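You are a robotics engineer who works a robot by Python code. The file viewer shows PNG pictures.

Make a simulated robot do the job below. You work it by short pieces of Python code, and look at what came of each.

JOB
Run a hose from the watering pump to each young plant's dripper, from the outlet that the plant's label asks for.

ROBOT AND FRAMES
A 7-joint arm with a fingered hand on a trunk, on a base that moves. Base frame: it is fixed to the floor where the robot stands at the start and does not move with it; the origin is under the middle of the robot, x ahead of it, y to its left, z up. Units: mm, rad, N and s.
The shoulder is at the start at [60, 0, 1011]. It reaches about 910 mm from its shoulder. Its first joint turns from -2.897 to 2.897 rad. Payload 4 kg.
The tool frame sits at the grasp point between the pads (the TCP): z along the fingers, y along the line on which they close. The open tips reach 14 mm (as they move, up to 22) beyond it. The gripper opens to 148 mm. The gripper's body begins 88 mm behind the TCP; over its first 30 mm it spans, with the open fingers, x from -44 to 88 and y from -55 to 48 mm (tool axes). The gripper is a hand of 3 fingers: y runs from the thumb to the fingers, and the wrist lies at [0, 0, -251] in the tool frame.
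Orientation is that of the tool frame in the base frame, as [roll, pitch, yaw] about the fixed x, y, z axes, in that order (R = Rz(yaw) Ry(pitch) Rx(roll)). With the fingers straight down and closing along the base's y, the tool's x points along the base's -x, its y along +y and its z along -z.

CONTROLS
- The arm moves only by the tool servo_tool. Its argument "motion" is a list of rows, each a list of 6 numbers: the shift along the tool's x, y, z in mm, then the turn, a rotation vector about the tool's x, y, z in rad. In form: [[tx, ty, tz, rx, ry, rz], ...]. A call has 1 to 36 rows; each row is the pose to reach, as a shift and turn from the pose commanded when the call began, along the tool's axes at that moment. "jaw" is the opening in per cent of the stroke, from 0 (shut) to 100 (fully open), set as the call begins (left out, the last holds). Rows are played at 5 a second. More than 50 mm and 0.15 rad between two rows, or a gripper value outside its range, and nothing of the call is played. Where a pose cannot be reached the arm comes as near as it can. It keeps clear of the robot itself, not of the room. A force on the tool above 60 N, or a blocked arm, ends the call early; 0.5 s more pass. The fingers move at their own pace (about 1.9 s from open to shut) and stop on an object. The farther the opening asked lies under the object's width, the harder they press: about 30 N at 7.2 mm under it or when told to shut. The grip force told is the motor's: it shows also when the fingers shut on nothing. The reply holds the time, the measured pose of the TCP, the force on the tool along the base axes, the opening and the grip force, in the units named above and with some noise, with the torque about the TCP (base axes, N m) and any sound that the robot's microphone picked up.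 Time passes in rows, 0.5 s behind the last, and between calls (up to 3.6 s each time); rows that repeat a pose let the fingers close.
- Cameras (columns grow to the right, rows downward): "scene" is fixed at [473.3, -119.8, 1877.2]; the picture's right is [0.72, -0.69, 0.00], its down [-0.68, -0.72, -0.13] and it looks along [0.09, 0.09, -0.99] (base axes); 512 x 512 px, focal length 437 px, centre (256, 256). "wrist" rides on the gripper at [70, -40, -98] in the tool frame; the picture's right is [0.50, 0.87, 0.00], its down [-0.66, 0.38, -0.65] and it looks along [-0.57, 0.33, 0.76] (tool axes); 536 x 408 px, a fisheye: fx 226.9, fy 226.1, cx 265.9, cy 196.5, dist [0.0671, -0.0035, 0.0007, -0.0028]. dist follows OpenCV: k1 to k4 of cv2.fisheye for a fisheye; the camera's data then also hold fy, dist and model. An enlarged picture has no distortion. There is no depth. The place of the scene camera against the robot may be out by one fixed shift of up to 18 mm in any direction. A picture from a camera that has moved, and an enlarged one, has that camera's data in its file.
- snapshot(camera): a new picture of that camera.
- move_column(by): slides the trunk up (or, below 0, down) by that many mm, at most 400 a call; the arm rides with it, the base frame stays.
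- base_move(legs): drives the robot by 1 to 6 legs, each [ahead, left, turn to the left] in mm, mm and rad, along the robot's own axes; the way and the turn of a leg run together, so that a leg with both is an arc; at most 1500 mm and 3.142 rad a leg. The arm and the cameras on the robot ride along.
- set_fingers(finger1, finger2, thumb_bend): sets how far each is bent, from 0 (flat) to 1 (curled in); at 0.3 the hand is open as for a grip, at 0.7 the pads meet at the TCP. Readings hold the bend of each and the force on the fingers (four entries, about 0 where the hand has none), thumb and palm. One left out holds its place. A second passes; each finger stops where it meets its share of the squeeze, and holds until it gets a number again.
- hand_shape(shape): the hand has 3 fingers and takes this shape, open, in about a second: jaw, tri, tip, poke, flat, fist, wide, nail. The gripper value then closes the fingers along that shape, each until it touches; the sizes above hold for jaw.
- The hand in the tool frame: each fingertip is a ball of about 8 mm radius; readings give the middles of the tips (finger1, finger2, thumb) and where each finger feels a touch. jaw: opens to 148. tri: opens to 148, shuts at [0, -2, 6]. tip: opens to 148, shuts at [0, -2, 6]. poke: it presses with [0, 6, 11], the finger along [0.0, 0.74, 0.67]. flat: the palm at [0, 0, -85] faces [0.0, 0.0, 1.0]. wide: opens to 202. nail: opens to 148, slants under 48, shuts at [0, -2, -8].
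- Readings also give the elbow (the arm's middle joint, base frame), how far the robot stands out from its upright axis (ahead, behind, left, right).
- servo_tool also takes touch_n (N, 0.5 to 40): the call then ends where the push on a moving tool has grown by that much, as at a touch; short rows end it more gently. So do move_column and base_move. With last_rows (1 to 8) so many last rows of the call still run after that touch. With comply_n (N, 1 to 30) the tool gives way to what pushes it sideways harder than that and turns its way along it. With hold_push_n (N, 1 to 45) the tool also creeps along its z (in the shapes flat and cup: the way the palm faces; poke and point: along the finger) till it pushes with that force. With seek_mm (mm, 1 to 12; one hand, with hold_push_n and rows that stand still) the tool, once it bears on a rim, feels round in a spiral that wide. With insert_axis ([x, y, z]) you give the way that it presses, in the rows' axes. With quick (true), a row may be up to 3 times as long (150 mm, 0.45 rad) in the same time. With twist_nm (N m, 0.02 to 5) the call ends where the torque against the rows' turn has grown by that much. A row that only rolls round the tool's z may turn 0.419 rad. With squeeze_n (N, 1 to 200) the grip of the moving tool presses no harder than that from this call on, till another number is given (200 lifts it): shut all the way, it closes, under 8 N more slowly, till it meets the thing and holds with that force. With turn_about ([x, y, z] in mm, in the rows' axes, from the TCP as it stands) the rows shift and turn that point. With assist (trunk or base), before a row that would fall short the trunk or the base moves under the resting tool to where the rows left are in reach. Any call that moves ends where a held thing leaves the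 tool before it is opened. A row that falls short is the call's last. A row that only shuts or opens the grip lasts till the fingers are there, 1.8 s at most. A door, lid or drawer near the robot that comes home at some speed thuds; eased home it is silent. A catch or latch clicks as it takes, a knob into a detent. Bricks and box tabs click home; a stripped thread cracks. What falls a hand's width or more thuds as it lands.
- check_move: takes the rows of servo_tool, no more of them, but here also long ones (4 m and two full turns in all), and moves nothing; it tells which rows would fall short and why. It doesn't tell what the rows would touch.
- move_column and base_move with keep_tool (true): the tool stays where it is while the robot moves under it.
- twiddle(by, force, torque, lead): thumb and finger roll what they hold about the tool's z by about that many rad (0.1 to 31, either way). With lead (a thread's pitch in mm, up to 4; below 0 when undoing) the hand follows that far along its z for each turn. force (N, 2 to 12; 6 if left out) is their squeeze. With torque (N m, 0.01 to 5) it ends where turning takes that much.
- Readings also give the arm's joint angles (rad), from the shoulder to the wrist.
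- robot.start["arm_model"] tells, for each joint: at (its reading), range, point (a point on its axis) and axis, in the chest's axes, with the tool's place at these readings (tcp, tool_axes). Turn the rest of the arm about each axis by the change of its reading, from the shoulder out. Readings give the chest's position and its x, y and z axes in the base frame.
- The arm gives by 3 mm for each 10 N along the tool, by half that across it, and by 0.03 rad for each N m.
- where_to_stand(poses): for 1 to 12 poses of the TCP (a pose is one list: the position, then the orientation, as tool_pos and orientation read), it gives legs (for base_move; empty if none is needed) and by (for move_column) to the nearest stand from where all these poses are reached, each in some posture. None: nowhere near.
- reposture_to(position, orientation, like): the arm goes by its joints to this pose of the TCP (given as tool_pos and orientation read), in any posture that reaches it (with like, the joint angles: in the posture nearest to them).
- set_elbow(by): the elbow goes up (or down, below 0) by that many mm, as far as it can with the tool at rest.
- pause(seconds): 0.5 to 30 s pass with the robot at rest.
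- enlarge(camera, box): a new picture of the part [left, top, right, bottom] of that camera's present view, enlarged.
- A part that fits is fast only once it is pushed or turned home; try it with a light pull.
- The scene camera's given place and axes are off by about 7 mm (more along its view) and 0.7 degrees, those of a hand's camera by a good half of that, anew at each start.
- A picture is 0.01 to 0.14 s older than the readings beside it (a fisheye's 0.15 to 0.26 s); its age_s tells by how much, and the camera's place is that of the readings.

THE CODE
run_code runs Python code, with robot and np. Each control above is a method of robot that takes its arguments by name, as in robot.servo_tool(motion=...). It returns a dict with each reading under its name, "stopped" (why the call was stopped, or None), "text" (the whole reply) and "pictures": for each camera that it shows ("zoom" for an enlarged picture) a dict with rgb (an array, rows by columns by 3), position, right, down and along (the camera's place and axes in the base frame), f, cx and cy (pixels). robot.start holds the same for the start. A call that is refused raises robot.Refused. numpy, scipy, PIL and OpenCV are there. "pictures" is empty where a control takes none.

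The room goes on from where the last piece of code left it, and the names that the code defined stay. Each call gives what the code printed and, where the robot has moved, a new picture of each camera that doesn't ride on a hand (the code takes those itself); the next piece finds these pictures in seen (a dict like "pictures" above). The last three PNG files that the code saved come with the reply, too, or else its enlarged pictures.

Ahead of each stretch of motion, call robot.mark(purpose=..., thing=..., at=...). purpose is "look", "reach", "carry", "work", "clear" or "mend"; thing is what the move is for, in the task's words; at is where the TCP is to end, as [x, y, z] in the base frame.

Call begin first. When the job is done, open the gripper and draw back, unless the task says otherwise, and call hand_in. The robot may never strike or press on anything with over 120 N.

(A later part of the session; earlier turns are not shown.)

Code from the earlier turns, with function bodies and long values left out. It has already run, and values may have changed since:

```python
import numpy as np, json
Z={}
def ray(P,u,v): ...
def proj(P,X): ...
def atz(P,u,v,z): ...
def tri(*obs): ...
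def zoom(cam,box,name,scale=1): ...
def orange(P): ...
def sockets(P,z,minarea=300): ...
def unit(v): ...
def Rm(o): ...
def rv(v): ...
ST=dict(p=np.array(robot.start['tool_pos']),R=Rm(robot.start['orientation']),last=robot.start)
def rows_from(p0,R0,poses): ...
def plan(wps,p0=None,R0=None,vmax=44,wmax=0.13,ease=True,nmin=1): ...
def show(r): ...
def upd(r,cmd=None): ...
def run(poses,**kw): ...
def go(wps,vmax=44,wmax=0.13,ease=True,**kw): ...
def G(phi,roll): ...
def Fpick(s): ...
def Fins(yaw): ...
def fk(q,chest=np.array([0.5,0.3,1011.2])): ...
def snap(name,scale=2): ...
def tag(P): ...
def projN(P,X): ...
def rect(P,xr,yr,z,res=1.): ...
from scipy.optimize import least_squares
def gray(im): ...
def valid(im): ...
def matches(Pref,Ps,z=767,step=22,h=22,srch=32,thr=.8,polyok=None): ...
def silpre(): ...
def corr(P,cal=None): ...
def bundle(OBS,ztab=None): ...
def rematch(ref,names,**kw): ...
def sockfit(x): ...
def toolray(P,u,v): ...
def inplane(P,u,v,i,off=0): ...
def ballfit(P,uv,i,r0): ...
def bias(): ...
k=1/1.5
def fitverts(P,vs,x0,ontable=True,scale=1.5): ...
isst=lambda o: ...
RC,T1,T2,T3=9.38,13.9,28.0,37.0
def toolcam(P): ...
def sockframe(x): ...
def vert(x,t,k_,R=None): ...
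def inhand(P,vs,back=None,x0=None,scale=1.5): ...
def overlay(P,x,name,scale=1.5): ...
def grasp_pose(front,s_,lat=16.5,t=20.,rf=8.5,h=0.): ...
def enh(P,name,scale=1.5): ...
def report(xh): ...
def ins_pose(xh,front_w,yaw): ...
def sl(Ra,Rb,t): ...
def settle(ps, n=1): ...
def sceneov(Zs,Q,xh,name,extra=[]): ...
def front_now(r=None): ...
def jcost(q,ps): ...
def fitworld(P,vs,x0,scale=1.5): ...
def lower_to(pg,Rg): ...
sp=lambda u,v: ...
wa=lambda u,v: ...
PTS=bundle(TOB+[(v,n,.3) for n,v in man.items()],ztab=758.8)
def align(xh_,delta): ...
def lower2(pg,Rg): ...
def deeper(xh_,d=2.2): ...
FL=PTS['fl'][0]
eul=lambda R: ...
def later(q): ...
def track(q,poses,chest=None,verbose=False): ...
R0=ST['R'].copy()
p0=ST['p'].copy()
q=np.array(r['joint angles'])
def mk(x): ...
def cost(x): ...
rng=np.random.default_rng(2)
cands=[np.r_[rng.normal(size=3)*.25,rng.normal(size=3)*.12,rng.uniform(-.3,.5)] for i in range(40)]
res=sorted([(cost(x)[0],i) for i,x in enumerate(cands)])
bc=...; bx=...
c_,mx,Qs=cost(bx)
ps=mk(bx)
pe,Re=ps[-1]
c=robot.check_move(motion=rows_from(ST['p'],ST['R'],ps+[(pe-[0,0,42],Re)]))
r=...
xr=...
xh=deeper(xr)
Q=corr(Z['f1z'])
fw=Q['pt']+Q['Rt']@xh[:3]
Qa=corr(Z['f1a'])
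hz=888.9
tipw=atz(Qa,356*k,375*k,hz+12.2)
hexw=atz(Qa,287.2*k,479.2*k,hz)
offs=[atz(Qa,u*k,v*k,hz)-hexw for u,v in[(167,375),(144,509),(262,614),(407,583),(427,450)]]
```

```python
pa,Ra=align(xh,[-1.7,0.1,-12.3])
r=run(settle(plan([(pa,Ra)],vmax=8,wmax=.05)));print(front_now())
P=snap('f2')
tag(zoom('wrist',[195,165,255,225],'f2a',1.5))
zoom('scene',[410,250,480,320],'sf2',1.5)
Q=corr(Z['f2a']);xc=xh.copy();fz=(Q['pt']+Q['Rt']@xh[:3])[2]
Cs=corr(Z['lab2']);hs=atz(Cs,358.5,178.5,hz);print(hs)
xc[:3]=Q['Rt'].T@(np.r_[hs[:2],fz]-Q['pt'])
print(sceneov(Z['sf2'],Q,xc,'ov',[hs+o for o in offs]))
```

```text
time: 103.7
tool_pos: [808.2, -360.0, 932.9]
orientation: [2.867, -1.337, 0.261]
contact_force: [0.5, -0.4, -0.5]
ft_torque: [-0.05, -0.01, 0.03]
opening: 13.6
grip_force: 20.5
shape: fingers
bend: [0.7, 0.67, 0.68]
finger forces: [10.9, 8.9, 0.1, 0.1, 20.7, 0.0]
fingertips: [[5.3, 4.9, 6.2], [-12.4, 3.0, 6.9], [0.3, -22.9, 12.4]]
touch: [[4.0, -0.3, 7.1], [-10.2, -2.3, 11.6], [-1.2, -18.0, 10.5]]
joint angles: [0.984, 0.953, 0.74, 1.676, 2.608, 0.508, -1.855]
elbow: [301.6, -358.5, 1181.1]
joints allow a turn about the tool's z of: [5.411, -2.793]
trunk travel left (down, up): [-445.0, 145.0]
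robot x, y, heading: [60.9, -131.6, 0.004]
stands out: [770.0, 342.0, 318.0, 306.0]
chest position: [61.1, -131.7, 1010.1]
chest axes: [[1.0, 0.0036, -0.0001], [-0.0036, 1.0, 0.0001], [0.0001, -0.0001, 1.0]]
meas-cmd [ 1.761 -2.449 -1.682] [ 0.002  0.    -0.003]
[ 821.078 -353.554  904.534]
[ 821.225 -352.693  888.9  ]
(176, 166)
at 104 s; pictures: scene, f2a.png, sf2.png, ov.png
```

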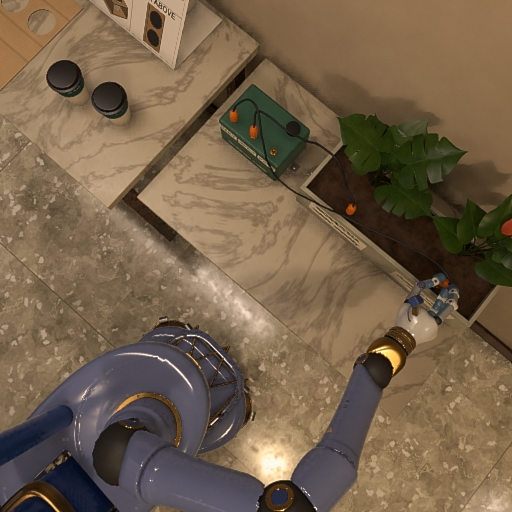

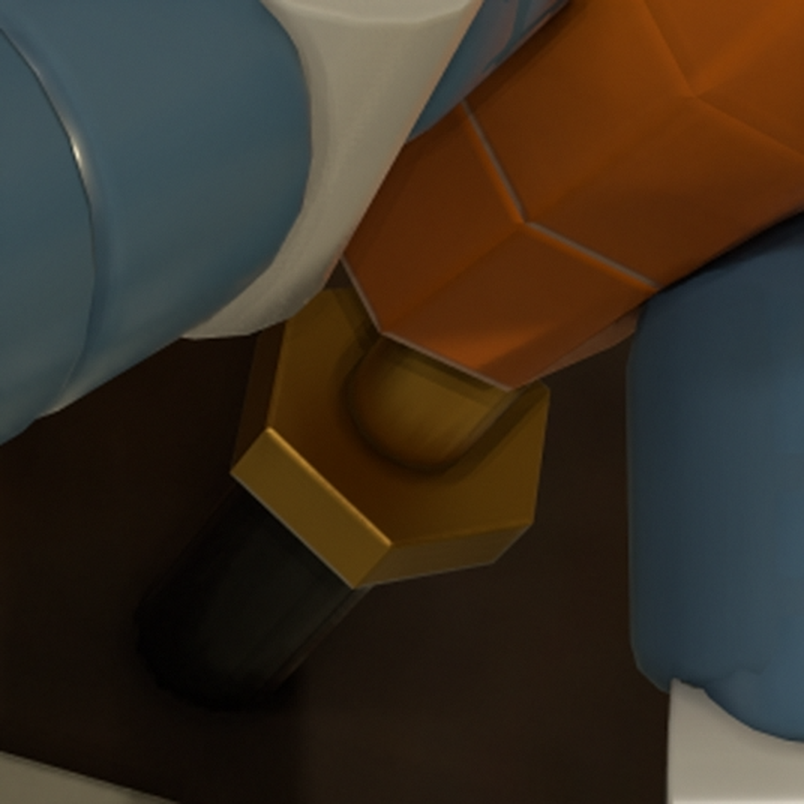

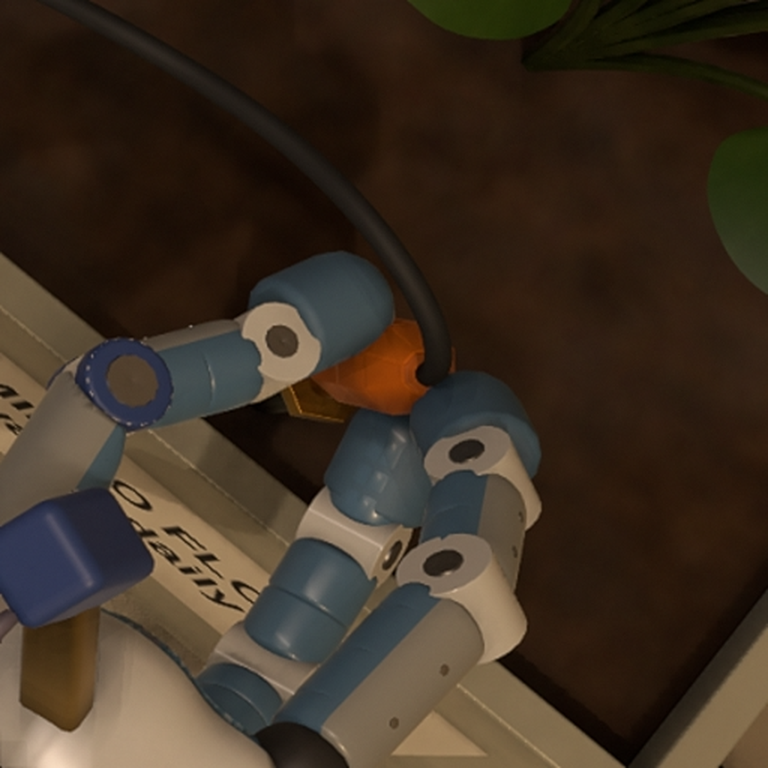

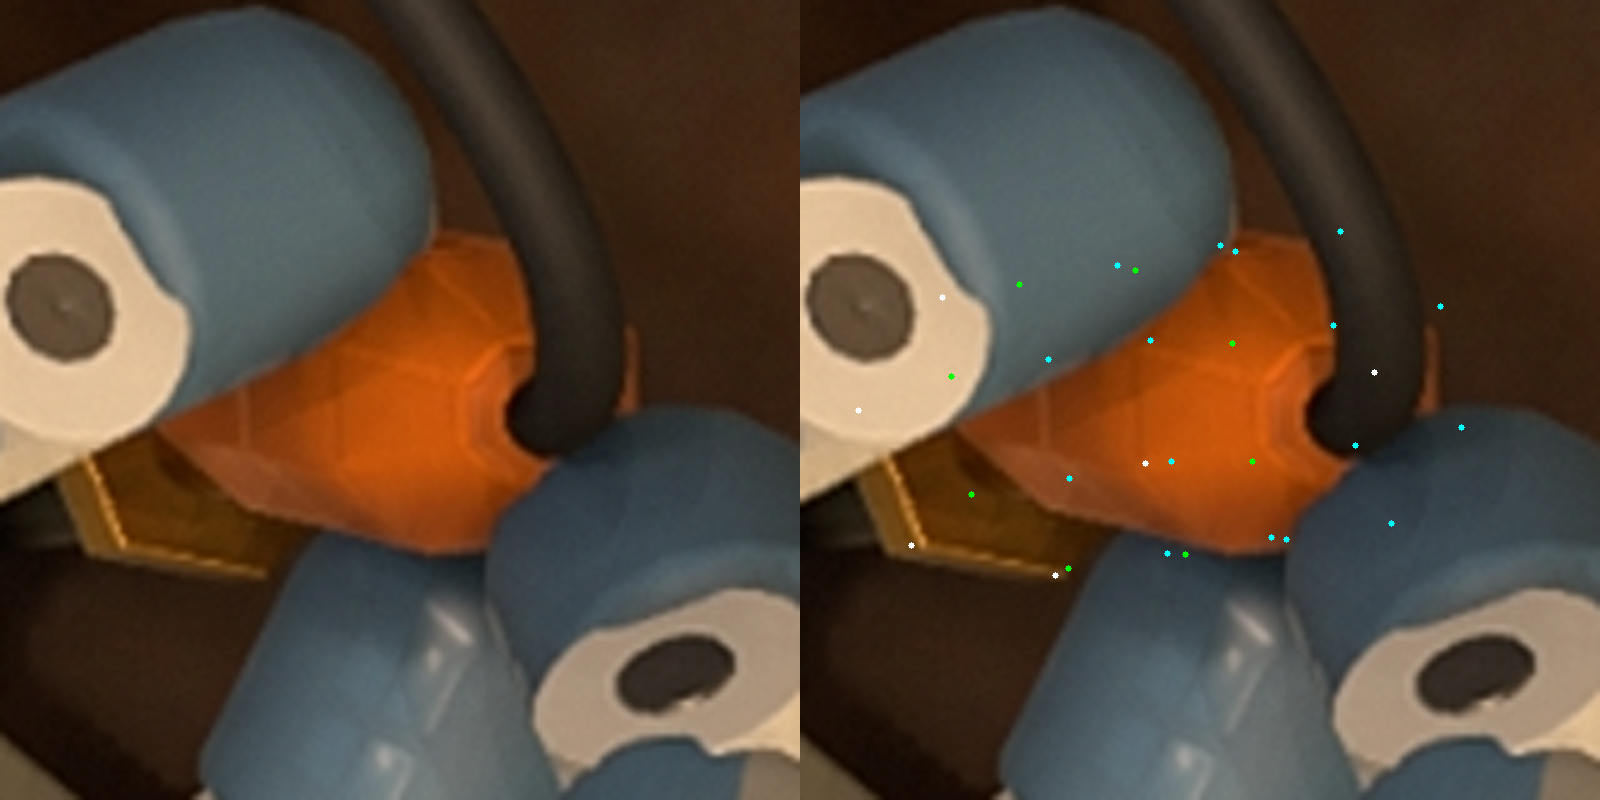

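```python
tag(zoom('wrist',[190,110,330,250],'f2z',1.5))
zoom('scene',[410,250,480,320],'sf2b',1.5)
print(np.abs(Z['sf2b']['rgb'].astype(float)-Z['sf2']['rgb']).mean())
_=enh(Z['f2z'],'en')
```

```text
0.8086217244466146
at 104 s; pictures: f2z.png, sf2b.png, en.png
```

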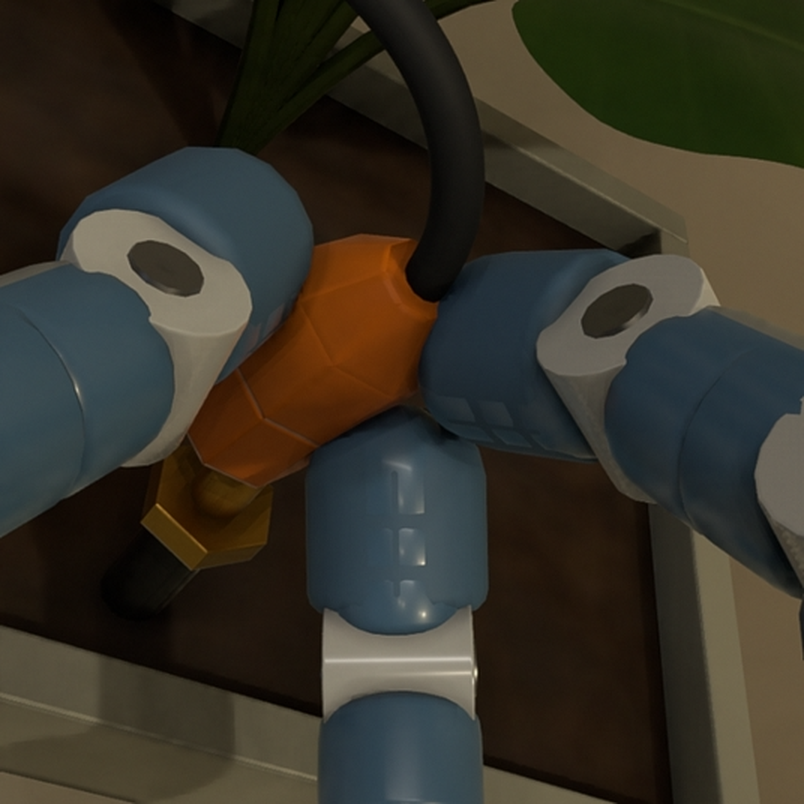

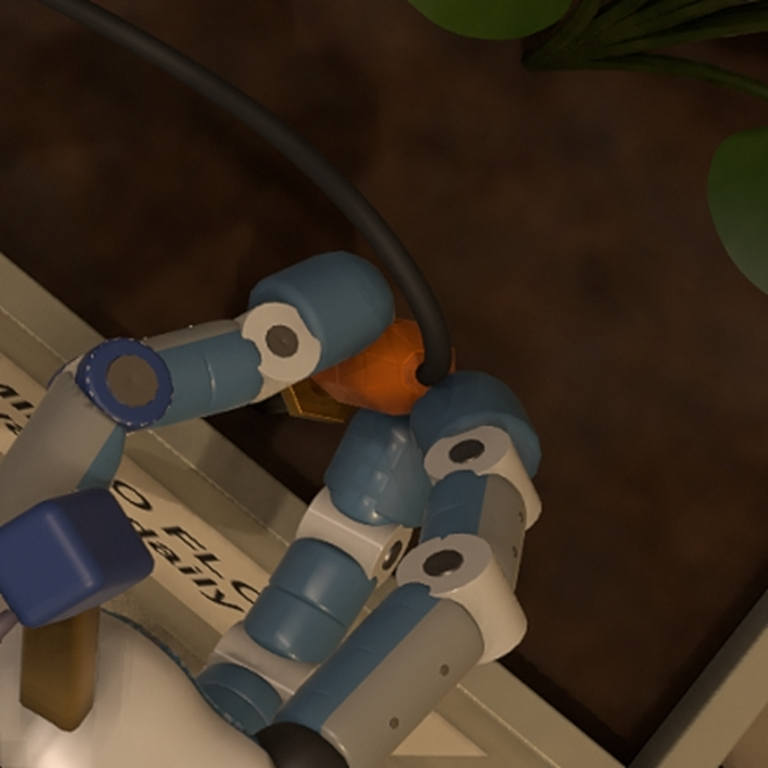

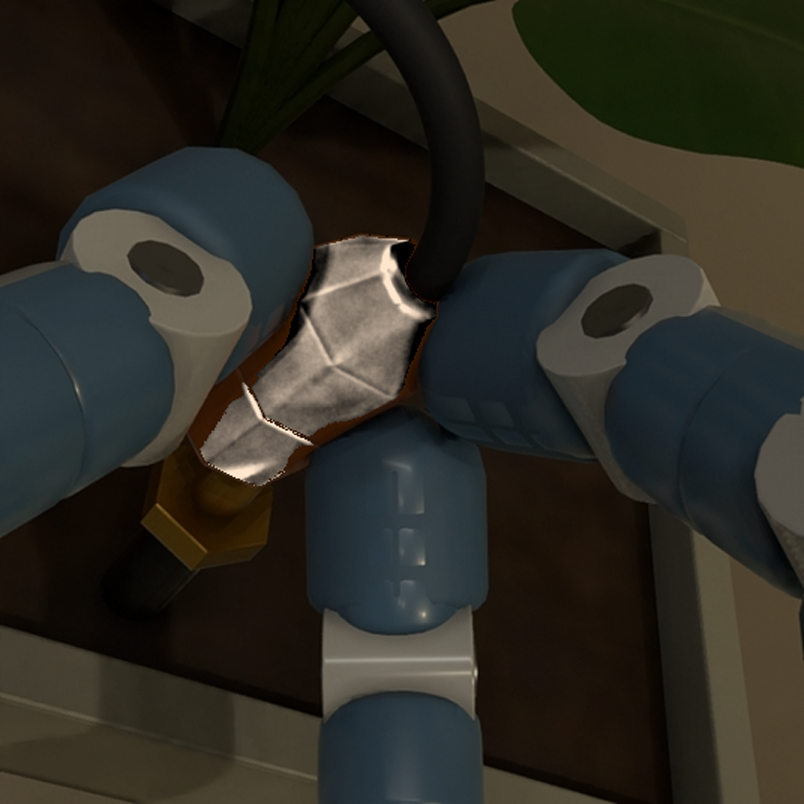

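```python
xr=inhand(Z['f2z'],[{0:(204,463),-1:(260,487)},{0:(263,416),-1:(317,445)},{1:(303,305),0:(335,365),-1:(396,398)}],back=(423,282),x0=xr)
xh=deeper(xr);report(xh)
Q=corr(Z['f2z']);print('front raw',Q['pt']+Q['Rt']@xr[:3],'corr',Q['pt']+Q['Rt']@xh[:3],Q['Rt']@sockframe(xh)[0])
Qa=corr(Z['f2a'])
print(np.array([atz(Qa,u*k,v*k,hz)-o for (u,v),o in zip([(269,427),(390,545),(531,521),(549,389)],offs[1:])]))
print(sceneov(Z['sf2b'],Q,xh,'ov',[np.r_[hexw[:2],hz]+o for o in offs]))
overlay(Z['f2z'],xr,'ov2')
```

```text
front [-25.81  -11.159  22.831] back dir [ 0.928  0.178 -0.327] angles deg [ 10.835 -19.1    15.548] rms 1.349212339664326 sd [1.469 0.477 1.687 0.009 0.016 0.023]
tip in socket frame [38.879  9.352 -5.988] 11.104616647266539
tip in socket frame [ 21.885  10.813 -11.132] 15.518950215319029
tip in socket frame [ 27.272 -17.013  -3.446] 17.358224001898424
front raw [ 824.245 -350.617  901.186] corr [ 825.655 -351.068  899.559] [-0.111 -0.114  0.987]
[[ 820.498 -353.19   888.9  ]
 [ 820.448 -353.223  888.9  ]
 [ 820.457 -353.012  888.9  ]
 [ 820.248 -353.073  888.9  ]]
(176, 160)
at 104 s; pictures: ov.png, ov2.png
```

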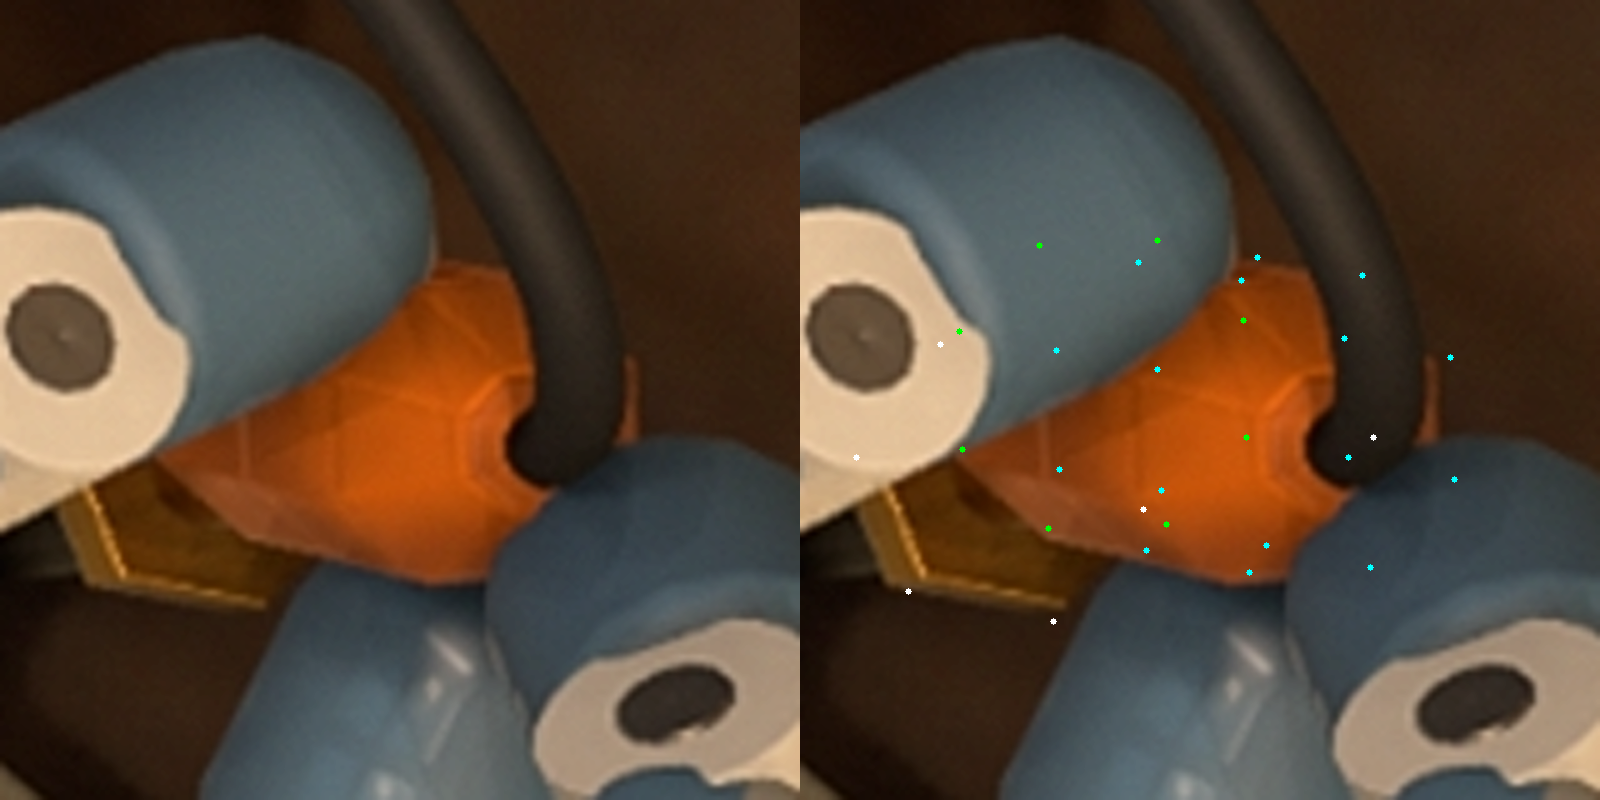

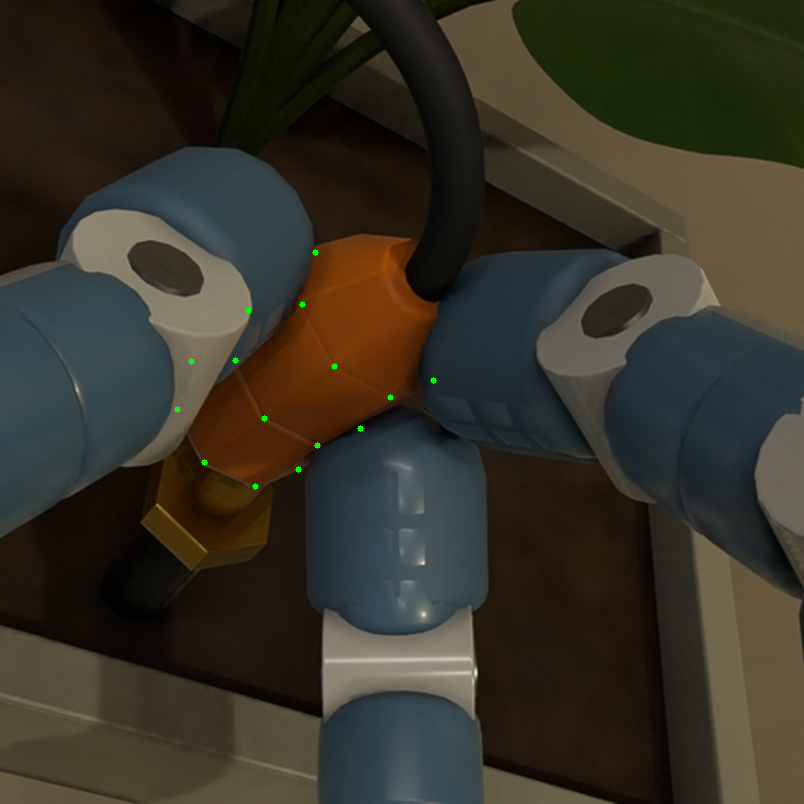

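```python
def jointfit(Pw,vs,back,Zs,org,svs,sback,shex,hexw_,x0):
    C=toolcam(Pw);Q=corr(Pw);Cs=corr(Zs);W=lambda X:Q['pt']+Q['Rt']@X
    sp_=lambda X:(proj(Cs,X)-org)*5
    off=np.mean([np.array(uv)-sp_(h) for h,uv in zip(hexw_,shex)],0)
    def f(x):
        res=[];sc=x[6]
        for j,t in enumerate([0,T1,T2]):
            for k_,uv in vs[j].items():res+=list((proj(C,vert(x,t*sc,k_,RC*sc))*1.5-uv)/2)
            for k_,uv in svs[j].items():res+=list((sp_(W(vert(x,t*sc,k_,RC*sc)))+off-uv)/4)
        res+=list((proj(C,vert(x,T3*sc,0,0))*1.5-back)/4)
        if sback:res+=list((sp_(W(vert(x,T3*sc,0,0)))+off-sback)/8)
        res.append((sc-1.01)/.015);return np.array(res)
    s=least_squares(f,np.r_[x0[:6],1.],loss='soft_l1');x=s.x
    print('front',x[:3],np.degrees(x[3:6]),'scale',x[6],'rms',np.sqrt(np.mean(s.fun**2)),'world',W(x[:3]),Q['Rt']@sockframe(x)[0]);return x[:6]
hb=np.array([820.42,-353.13,hz])
xh=jointfit(Z['f2z'],[{0:(204,463),-1:(260,487)},{0:(263,416),-1:(317,445)},{1:(303,305),0:(335,365),-1:(396,398)}],(423,282),
 Z['sf2b'],np.array([176,160]),[{0:(157,460),-1:(247,538)},{0:(245,478)},{1:(338,383),0:(343,503),-1:(435,585)}],(548,455),[(122,576),(265,605)],[hb+offs[2],hb+offs[3]],xr)
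report(xh);print([ (proj(corr(Z['sf2b']),hb+o)-[176,160])*5 for o in offs])
```

```text
front [-23.457 -11.55   20.278] [ 10.141 -20.52   14.935] scale 1.0005040851267055 rms 0.8017906559360637 world [ 822.291 -350.028  904.023] [-0.135 -0.101  0.986]
tip in socket frame [34.159 11.13  -2.247] 11.354832932961473
tip in socket frame [17.282 12.376 -7.816] 14.637780807835881
tip in socket frame [ 22.792 -15.355   0.119] 15.355512113117705
[array([138.766, 342.064]), array([ 54.762, 454.844]), array([107.276, 589.505]), array([252.072, 619.308]), array([341.637, 507.356])]
at 104 s; pictures: none, as the robot has not moved
```

```python
pa,Ra=align(xh,[-2.0,-3.3,0]);p0=ST['p'].copy();R0=ST['R'].copy();f0=p0+R0@xh[:3];f1=pa+Ra@xh[:3]
poses=[]
for t,u,d in((.35,.5,0),(.75,.9,0),(1,1,.3),(1,1,1.5),(1,1,3.5),(1,1,6),(1,1,8.5)):
    R=sl(R0,Ra,t);poses.append((f0+(f1-f0)*u-[0,0,d]-R@xh[:3],R))
robot.mark(purpose='work',thing='push the socket onto the flamingo flower dripper',at=(pa-[0,0,17]).tolist())
r=run(poses,touch_n=3.5)
if r['stopped']: ST['R']=Ra.copy()
print(front_now())
P=snap('f3')
tag(zoom('wrist',[190,110,330,250],'f3z',1.5))
zoom('scene',[410,250,480,320],'sf3',1.5)
tag(zoom('wrist',[195,160,255,220],'f3a',1.5))
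```

```text
time: 106.0
tool_pos: [810.0, -355.9, 927.1]
orientation: [2.719, -1.172, 0.41]
contact_force: [0.6, 4.3, -0.6]
ft_torque: [0.08, -0.04, 0.01]
opening: 13.6
grip_force: 16.2
shape: fingers
bend: [0.68, 0.71, 0.68]
finger forces: [14.6, 0.0, 0.0, 0.0, 17.5, 0.0]
fingertips: [[10.6, 3.7, 7.1], [-2.3, 7.0, 4.8], [0.2, -22.0, 11.7]]
touch: [[6.0, 1.8, 7.6], -, [0.0, -16.9, 11.1]]
joint angles: [0.84, 0.84, 0.565, 1.641, 2.623, 0.377, -1.782]
elbow: [316.3, -319.9, 1210.7]
joints allow a turn about the tool's z of: [5.236, -3.142]
trunk travel left (down, up): [-445.0, 145.0]
robot x, y, heading: [60.9, -131.5, 0.004]
stands out: [772.0, 342.0, 318.0, 305.0]
chest position: [61.1, -131.2, 1010.0]
chest axes: [[1.0, 0.0043, -0.0002], [-0.0043, 1.0, -0.0004], [0.0002, 0.0004, 1.0]]
stopped in row 7: the force on the tool changed by as much as was asked; the commanded pose now lies on the row's line, as far along as the tool got
meas-cmd [0. 0. 0.] [0. 0. 0.]
[ 820.397 -348.963  896.463]
at 106 s; pictures: scene, f3z.png, sf3.png, f3a.png
```

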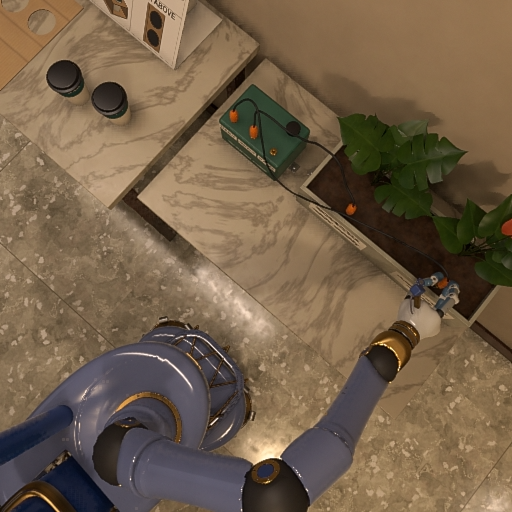

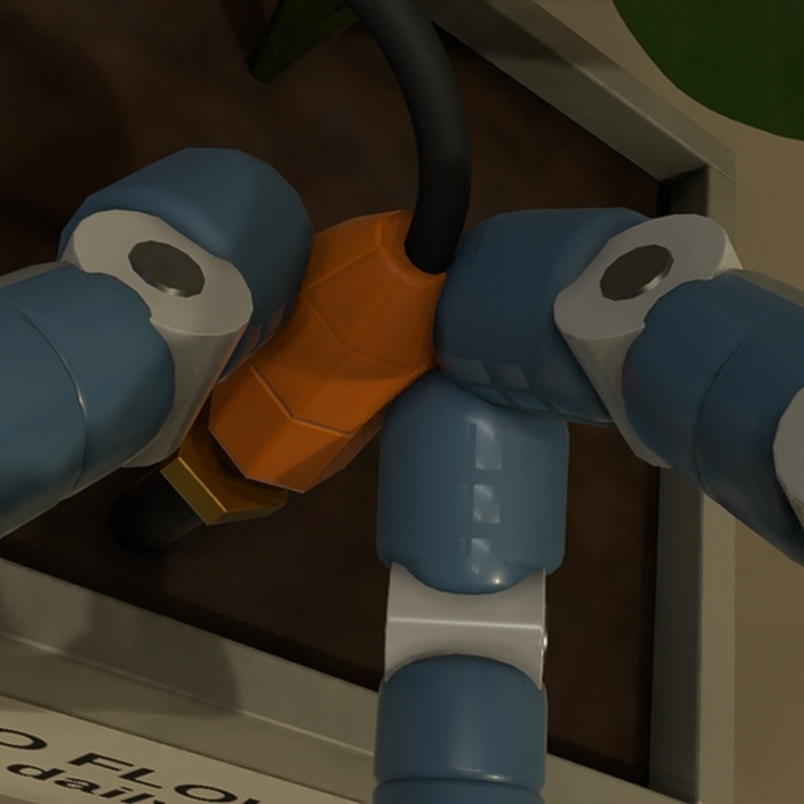

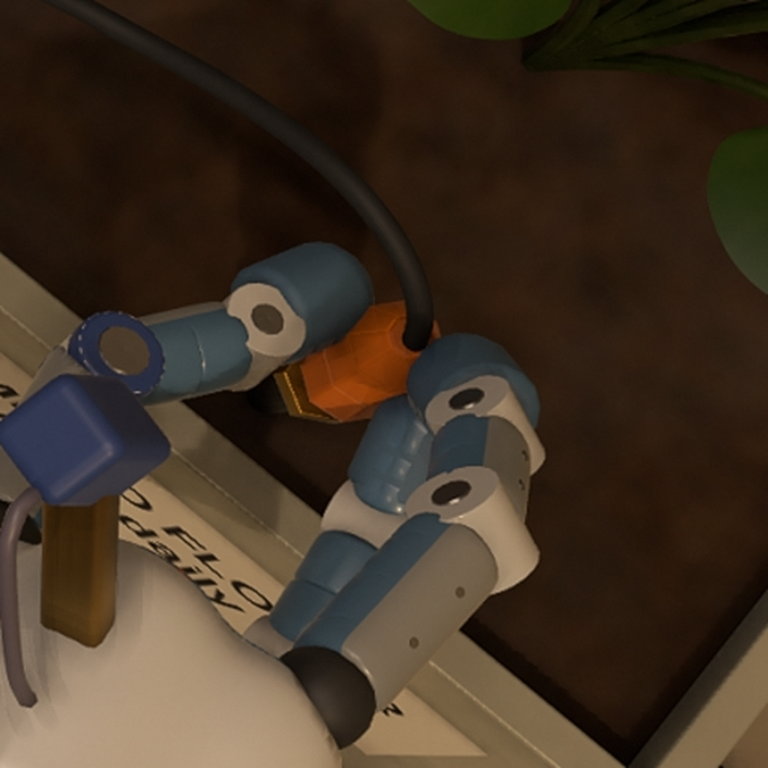

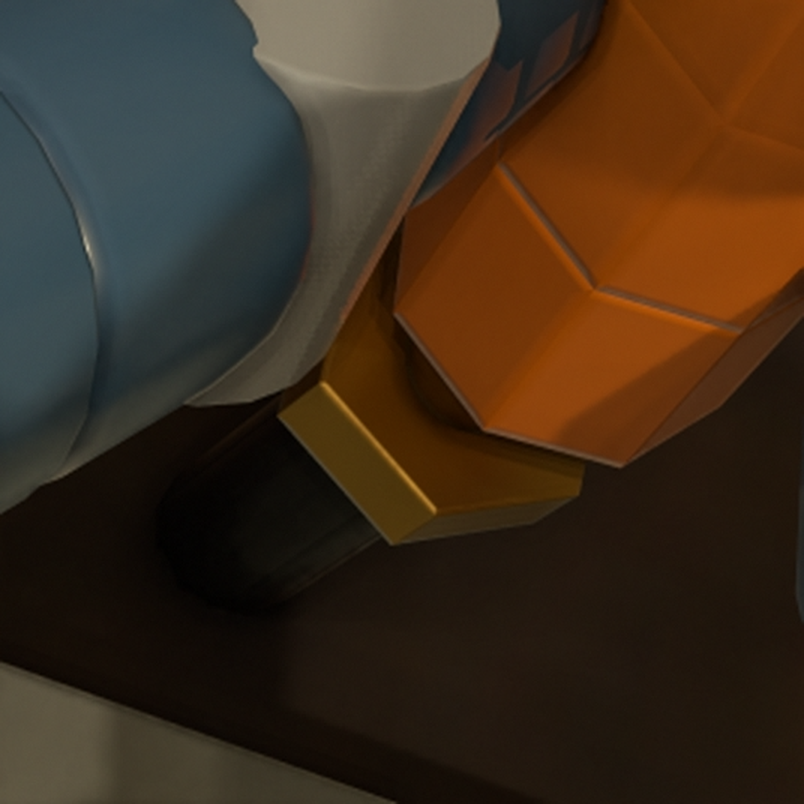

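```python
vs3=[{1:(208,426),0:(247,478),-1:(304,493),-2:(343,468)},{1:(253,367),0:(293,418),-1:(352,435)},{1:(306,296),0:(349,349),-1:(414,371)}]
xr=inhand(Z['f3z'],vs3,back=(428,255),x0=xh);report(xr)
Q=corr(Z['f3z']);print('front raw',Q['pt']+Q['Rt']@xr[:3],Q['Rt']@sockframe(xr)[0])
Qa=corr(Z['f3a']);print(np.array([atz(Qa,u*k,v*k,hz)-o for (u,v),o in zip([(324,382),(436,513),(580,491)],offs[1:4])]))
print(sceneov(Z['sf3'],Q,xr,'ov',[hb+o for o in offs]))
print(Q['Rt'])
```

```text
front [-22.462  -7.631  19.759] back dir [ 0.956  0.013 -0.292] angles deg [  0.791 -16.958  12.853] rms 1.1620916255233835 sd [0.823 0.292 1.027 0.005 0.009 0.013]
tip in socket frame [35.463 10.873 -2.421] 11.139768323517217
tip in socket frame [23.839 14.351 -8.37 ] 16.613732773036773
tip in socket frame [ 23.835 -14.681  -1.158] 14.726114598744513
front raw [ 820.822 -352.854  898.585] [0.068 0.147 0.987]
[[ 820.77  -352.509  888.9  ]
 [ 820.752 -352.571  888.9  ]
 [ 820.955 -352.447  888.9  ]]
(165, 161)
[[ 0.356  0.015  0.934]
 [ 0.155 -0.987 -0.043]
 [ 0.922  0.16  -0.354]]
at 106 s; pictures: ov.png
```

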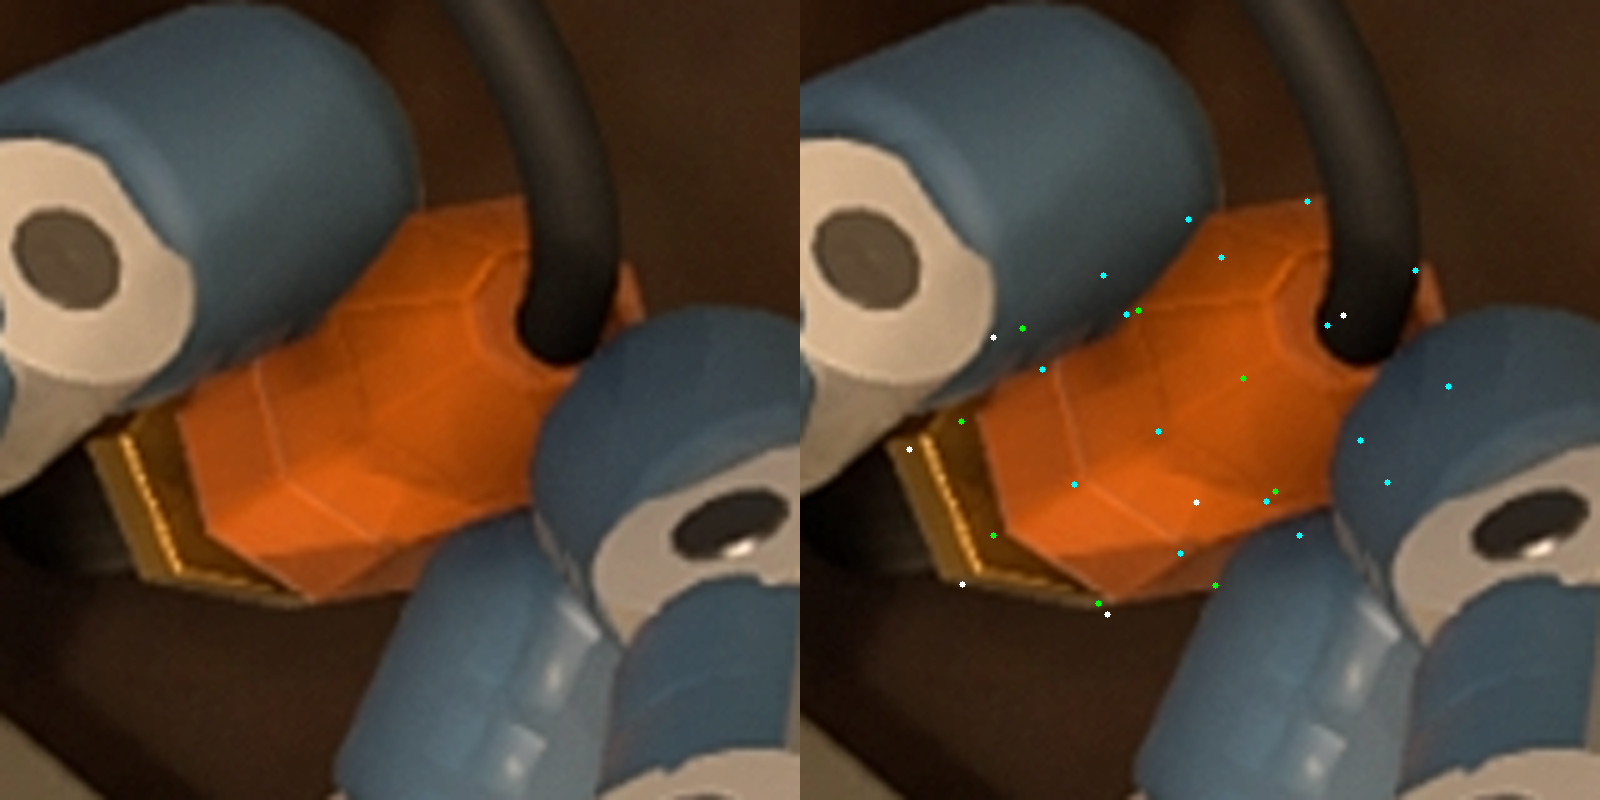

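```python
xh=deeper(xr,1.0)
pa,Ra=align(xh,[0,0,0]);p0=ST['p'].copy();R0=ST['R'].copy();f0=p0+R0@xh[:3]
poses=[]
for t,d in((.25,1.5),(.55,3),(.85,4.5),(1,6),(1,8),(1,10),(1,12)):
    R=sl(R0,Ra,t);poses.append((f0-[0,0,d]-R@xh[:3],R))
r=run(poses,touch_n=11)
if r['stopped']: ST['R']=Ra.copy()
print(front_now())
P=snap('f4')
tag(zoom('wrist',[190,110,330,250],'f4z',1.5))
zoom('scene',[410,250,480,320],'sf4',1.5)
tag(zoom('wrist',[200,160,260,220],'f4a',1.5))
```

```text
time: 107.9
tool_pos: [807.7, -360.5, 920.6]
orientation: [3.084, -1.28, 0.065]
contact_force: [0.3, 5.5, 10.3]
ft_torque: [0.24, -0.12, 0.09]
opening: 13.7
grip_force: 18.2
shape: fingers
bend: [0.68, 0.71, 0.68]
finger forces: [14.8, 1.8, 0.0, 0.0, 19.2, 0.0]
fingertips: [[10.6, 3.7, 7.1], [-3.3, 7.0, 4.6], [0.2, -22.0, 11.7]]
touch: [[7.5, 0.0, 8.1], [-0.2, 3.7, 6.6], [-0.2, -17.6, 10.6]]
joint angles: [0.944, 0.937, 0.677, 1.635, 2.503, 0.438, -1.669]
elbow: [308.2, -350.7, 1184.4]
joints allow a turn about the tool's z of: [5.236, -2.967]
trunk travel left (down, up): [-445.0, 145.0]
robot x, y, heading: [60.9, -131.5, 0.004]
stands out: [770.0, 342.0, 319.0, 305.0]
chest position: [59.6, -129.9, 1010.6]
chest axes: [[1.0, 0.0037, 0.0008], [-0.0037, 1.0, -0.0007], [-0.0008, 0.0007, 1.0]]
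meas-cmd [-0.311 -0.321  7.036] [ 0.004 -0.003  0.004]
[ 820.728 -353.383  892.52 ]
at 108 s; pictures: scene, f4z.png, sf4.png, f4a.png
```

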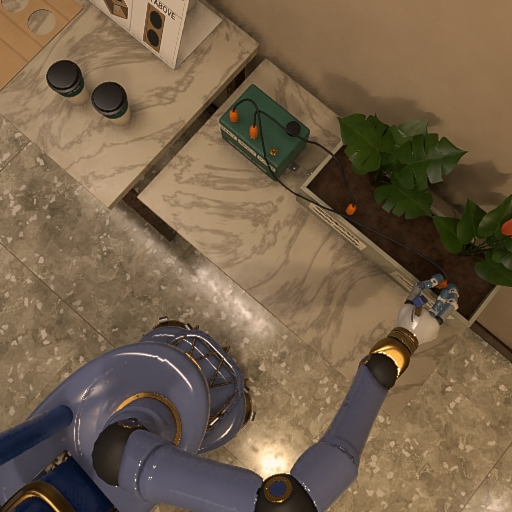

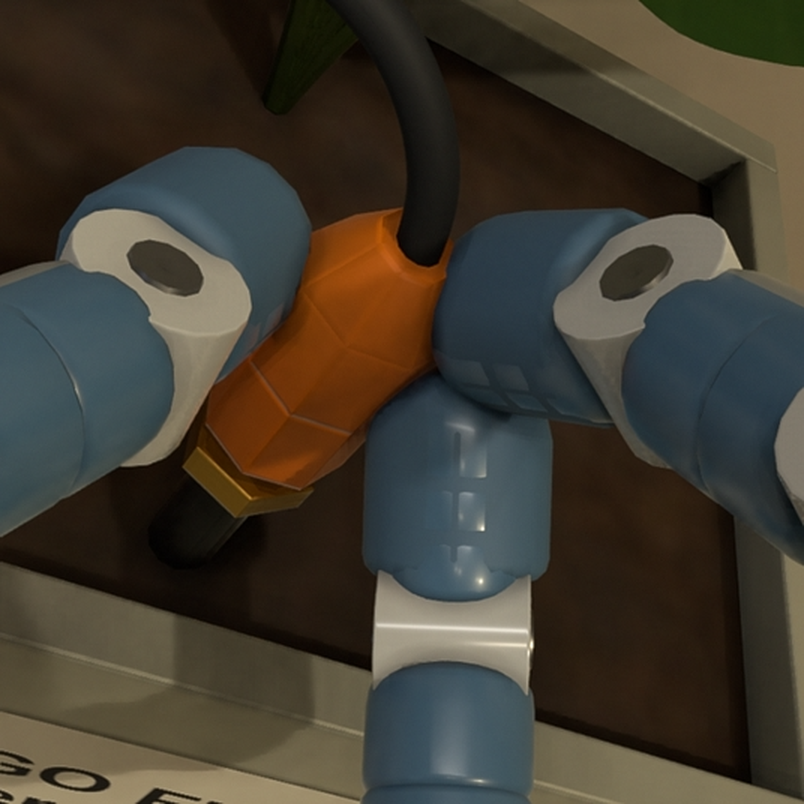

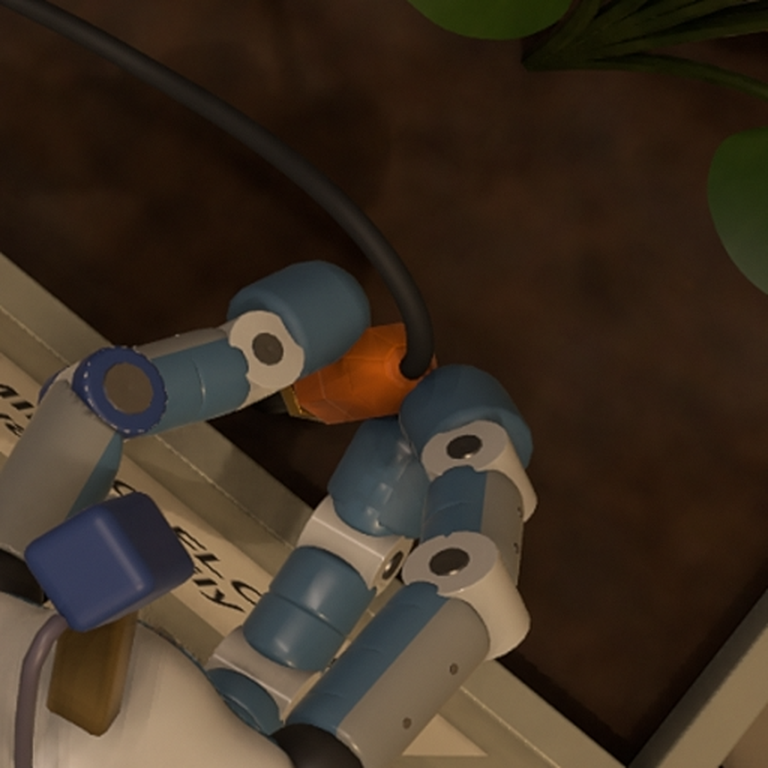

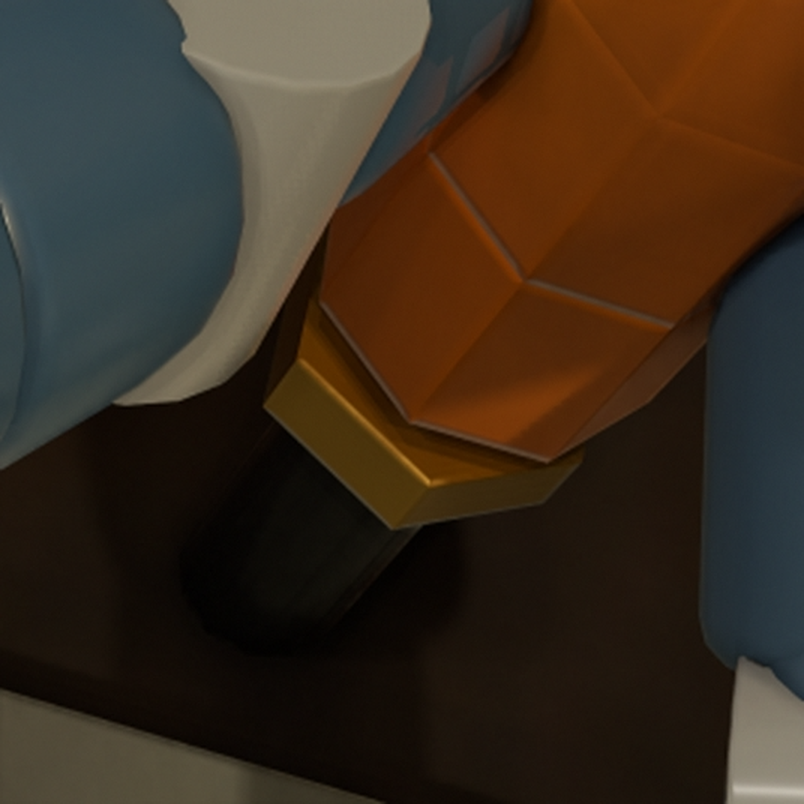

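```python
p0=ST['p'].copy();R0=ST['R'].copy()
r=run([(p0-[0,0,d],R0) for d in(2,4,6,7.5,9,10)],touch_n=11);print(front_now())
P=snap('f5')
tag(zoom('wrist',[190,110,330,250],'f5z',1.5))
tag(zoom('wrist',[200,160,260,220],'f5a',1.5))
```

```text
time: 109.8
tool_pos: [808.6, -360.9, 916.6]
orientation: [3.093, -1.284, 0.056]
contact_force: [0.3, 2.9, 6.6]
ft_torque: [0.08, -0.01, 0.02]
opening: 13.6
grip_force: 19.9
shape: fingers
bend: [0.69, 0.68, 0.68]
finger forces: [10.6, 7.6, 0.0, 0.0, 21.7, 0.0]
fingertips: [[9.5, 3.6, 5.3], [-11.0, 4.3, 7.8], [-0.7, -23.8, 12.6]]
touch: [[7.1, -2.4, 8.3], [-11.8, -0.9, 13.1], [-0.1, -18.9, 11.0]]
joint angles: [0.942, 0.944, 0.668, 1.634, 2.492, 0.45, -1.658]
elbow: [310.7, -351.0, 1186.8]
joints allow a turn about the tool's z of: [5.236, -2.967]
trunk travel left (down, up): [-445.0, 145.0]
robot x, y, heading: [60.8, -131.6, 0.004]
stands out: [770.0, 342.0, 318.0, 305.0]
chest position: [60.0, -130.3, 1010.3]
chest axes: [[1.0, 0.0035, 0.0004], [-0.0035, 1.0, -0.0003], [-0.0004, 0.0003, 1.0]]
heard: snap
stopped in row 6: the force on the tool changed by as much as was asked; the commanded pose now lies on the row's line, as far along as the tool got
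meas-cmd [0. 0. 0.] [0. 0. 0.]
[ 821.739 -353.71   888.59 ]
at 110 s; pictures: scene, f5.png, f5z.png, f5a.png
```

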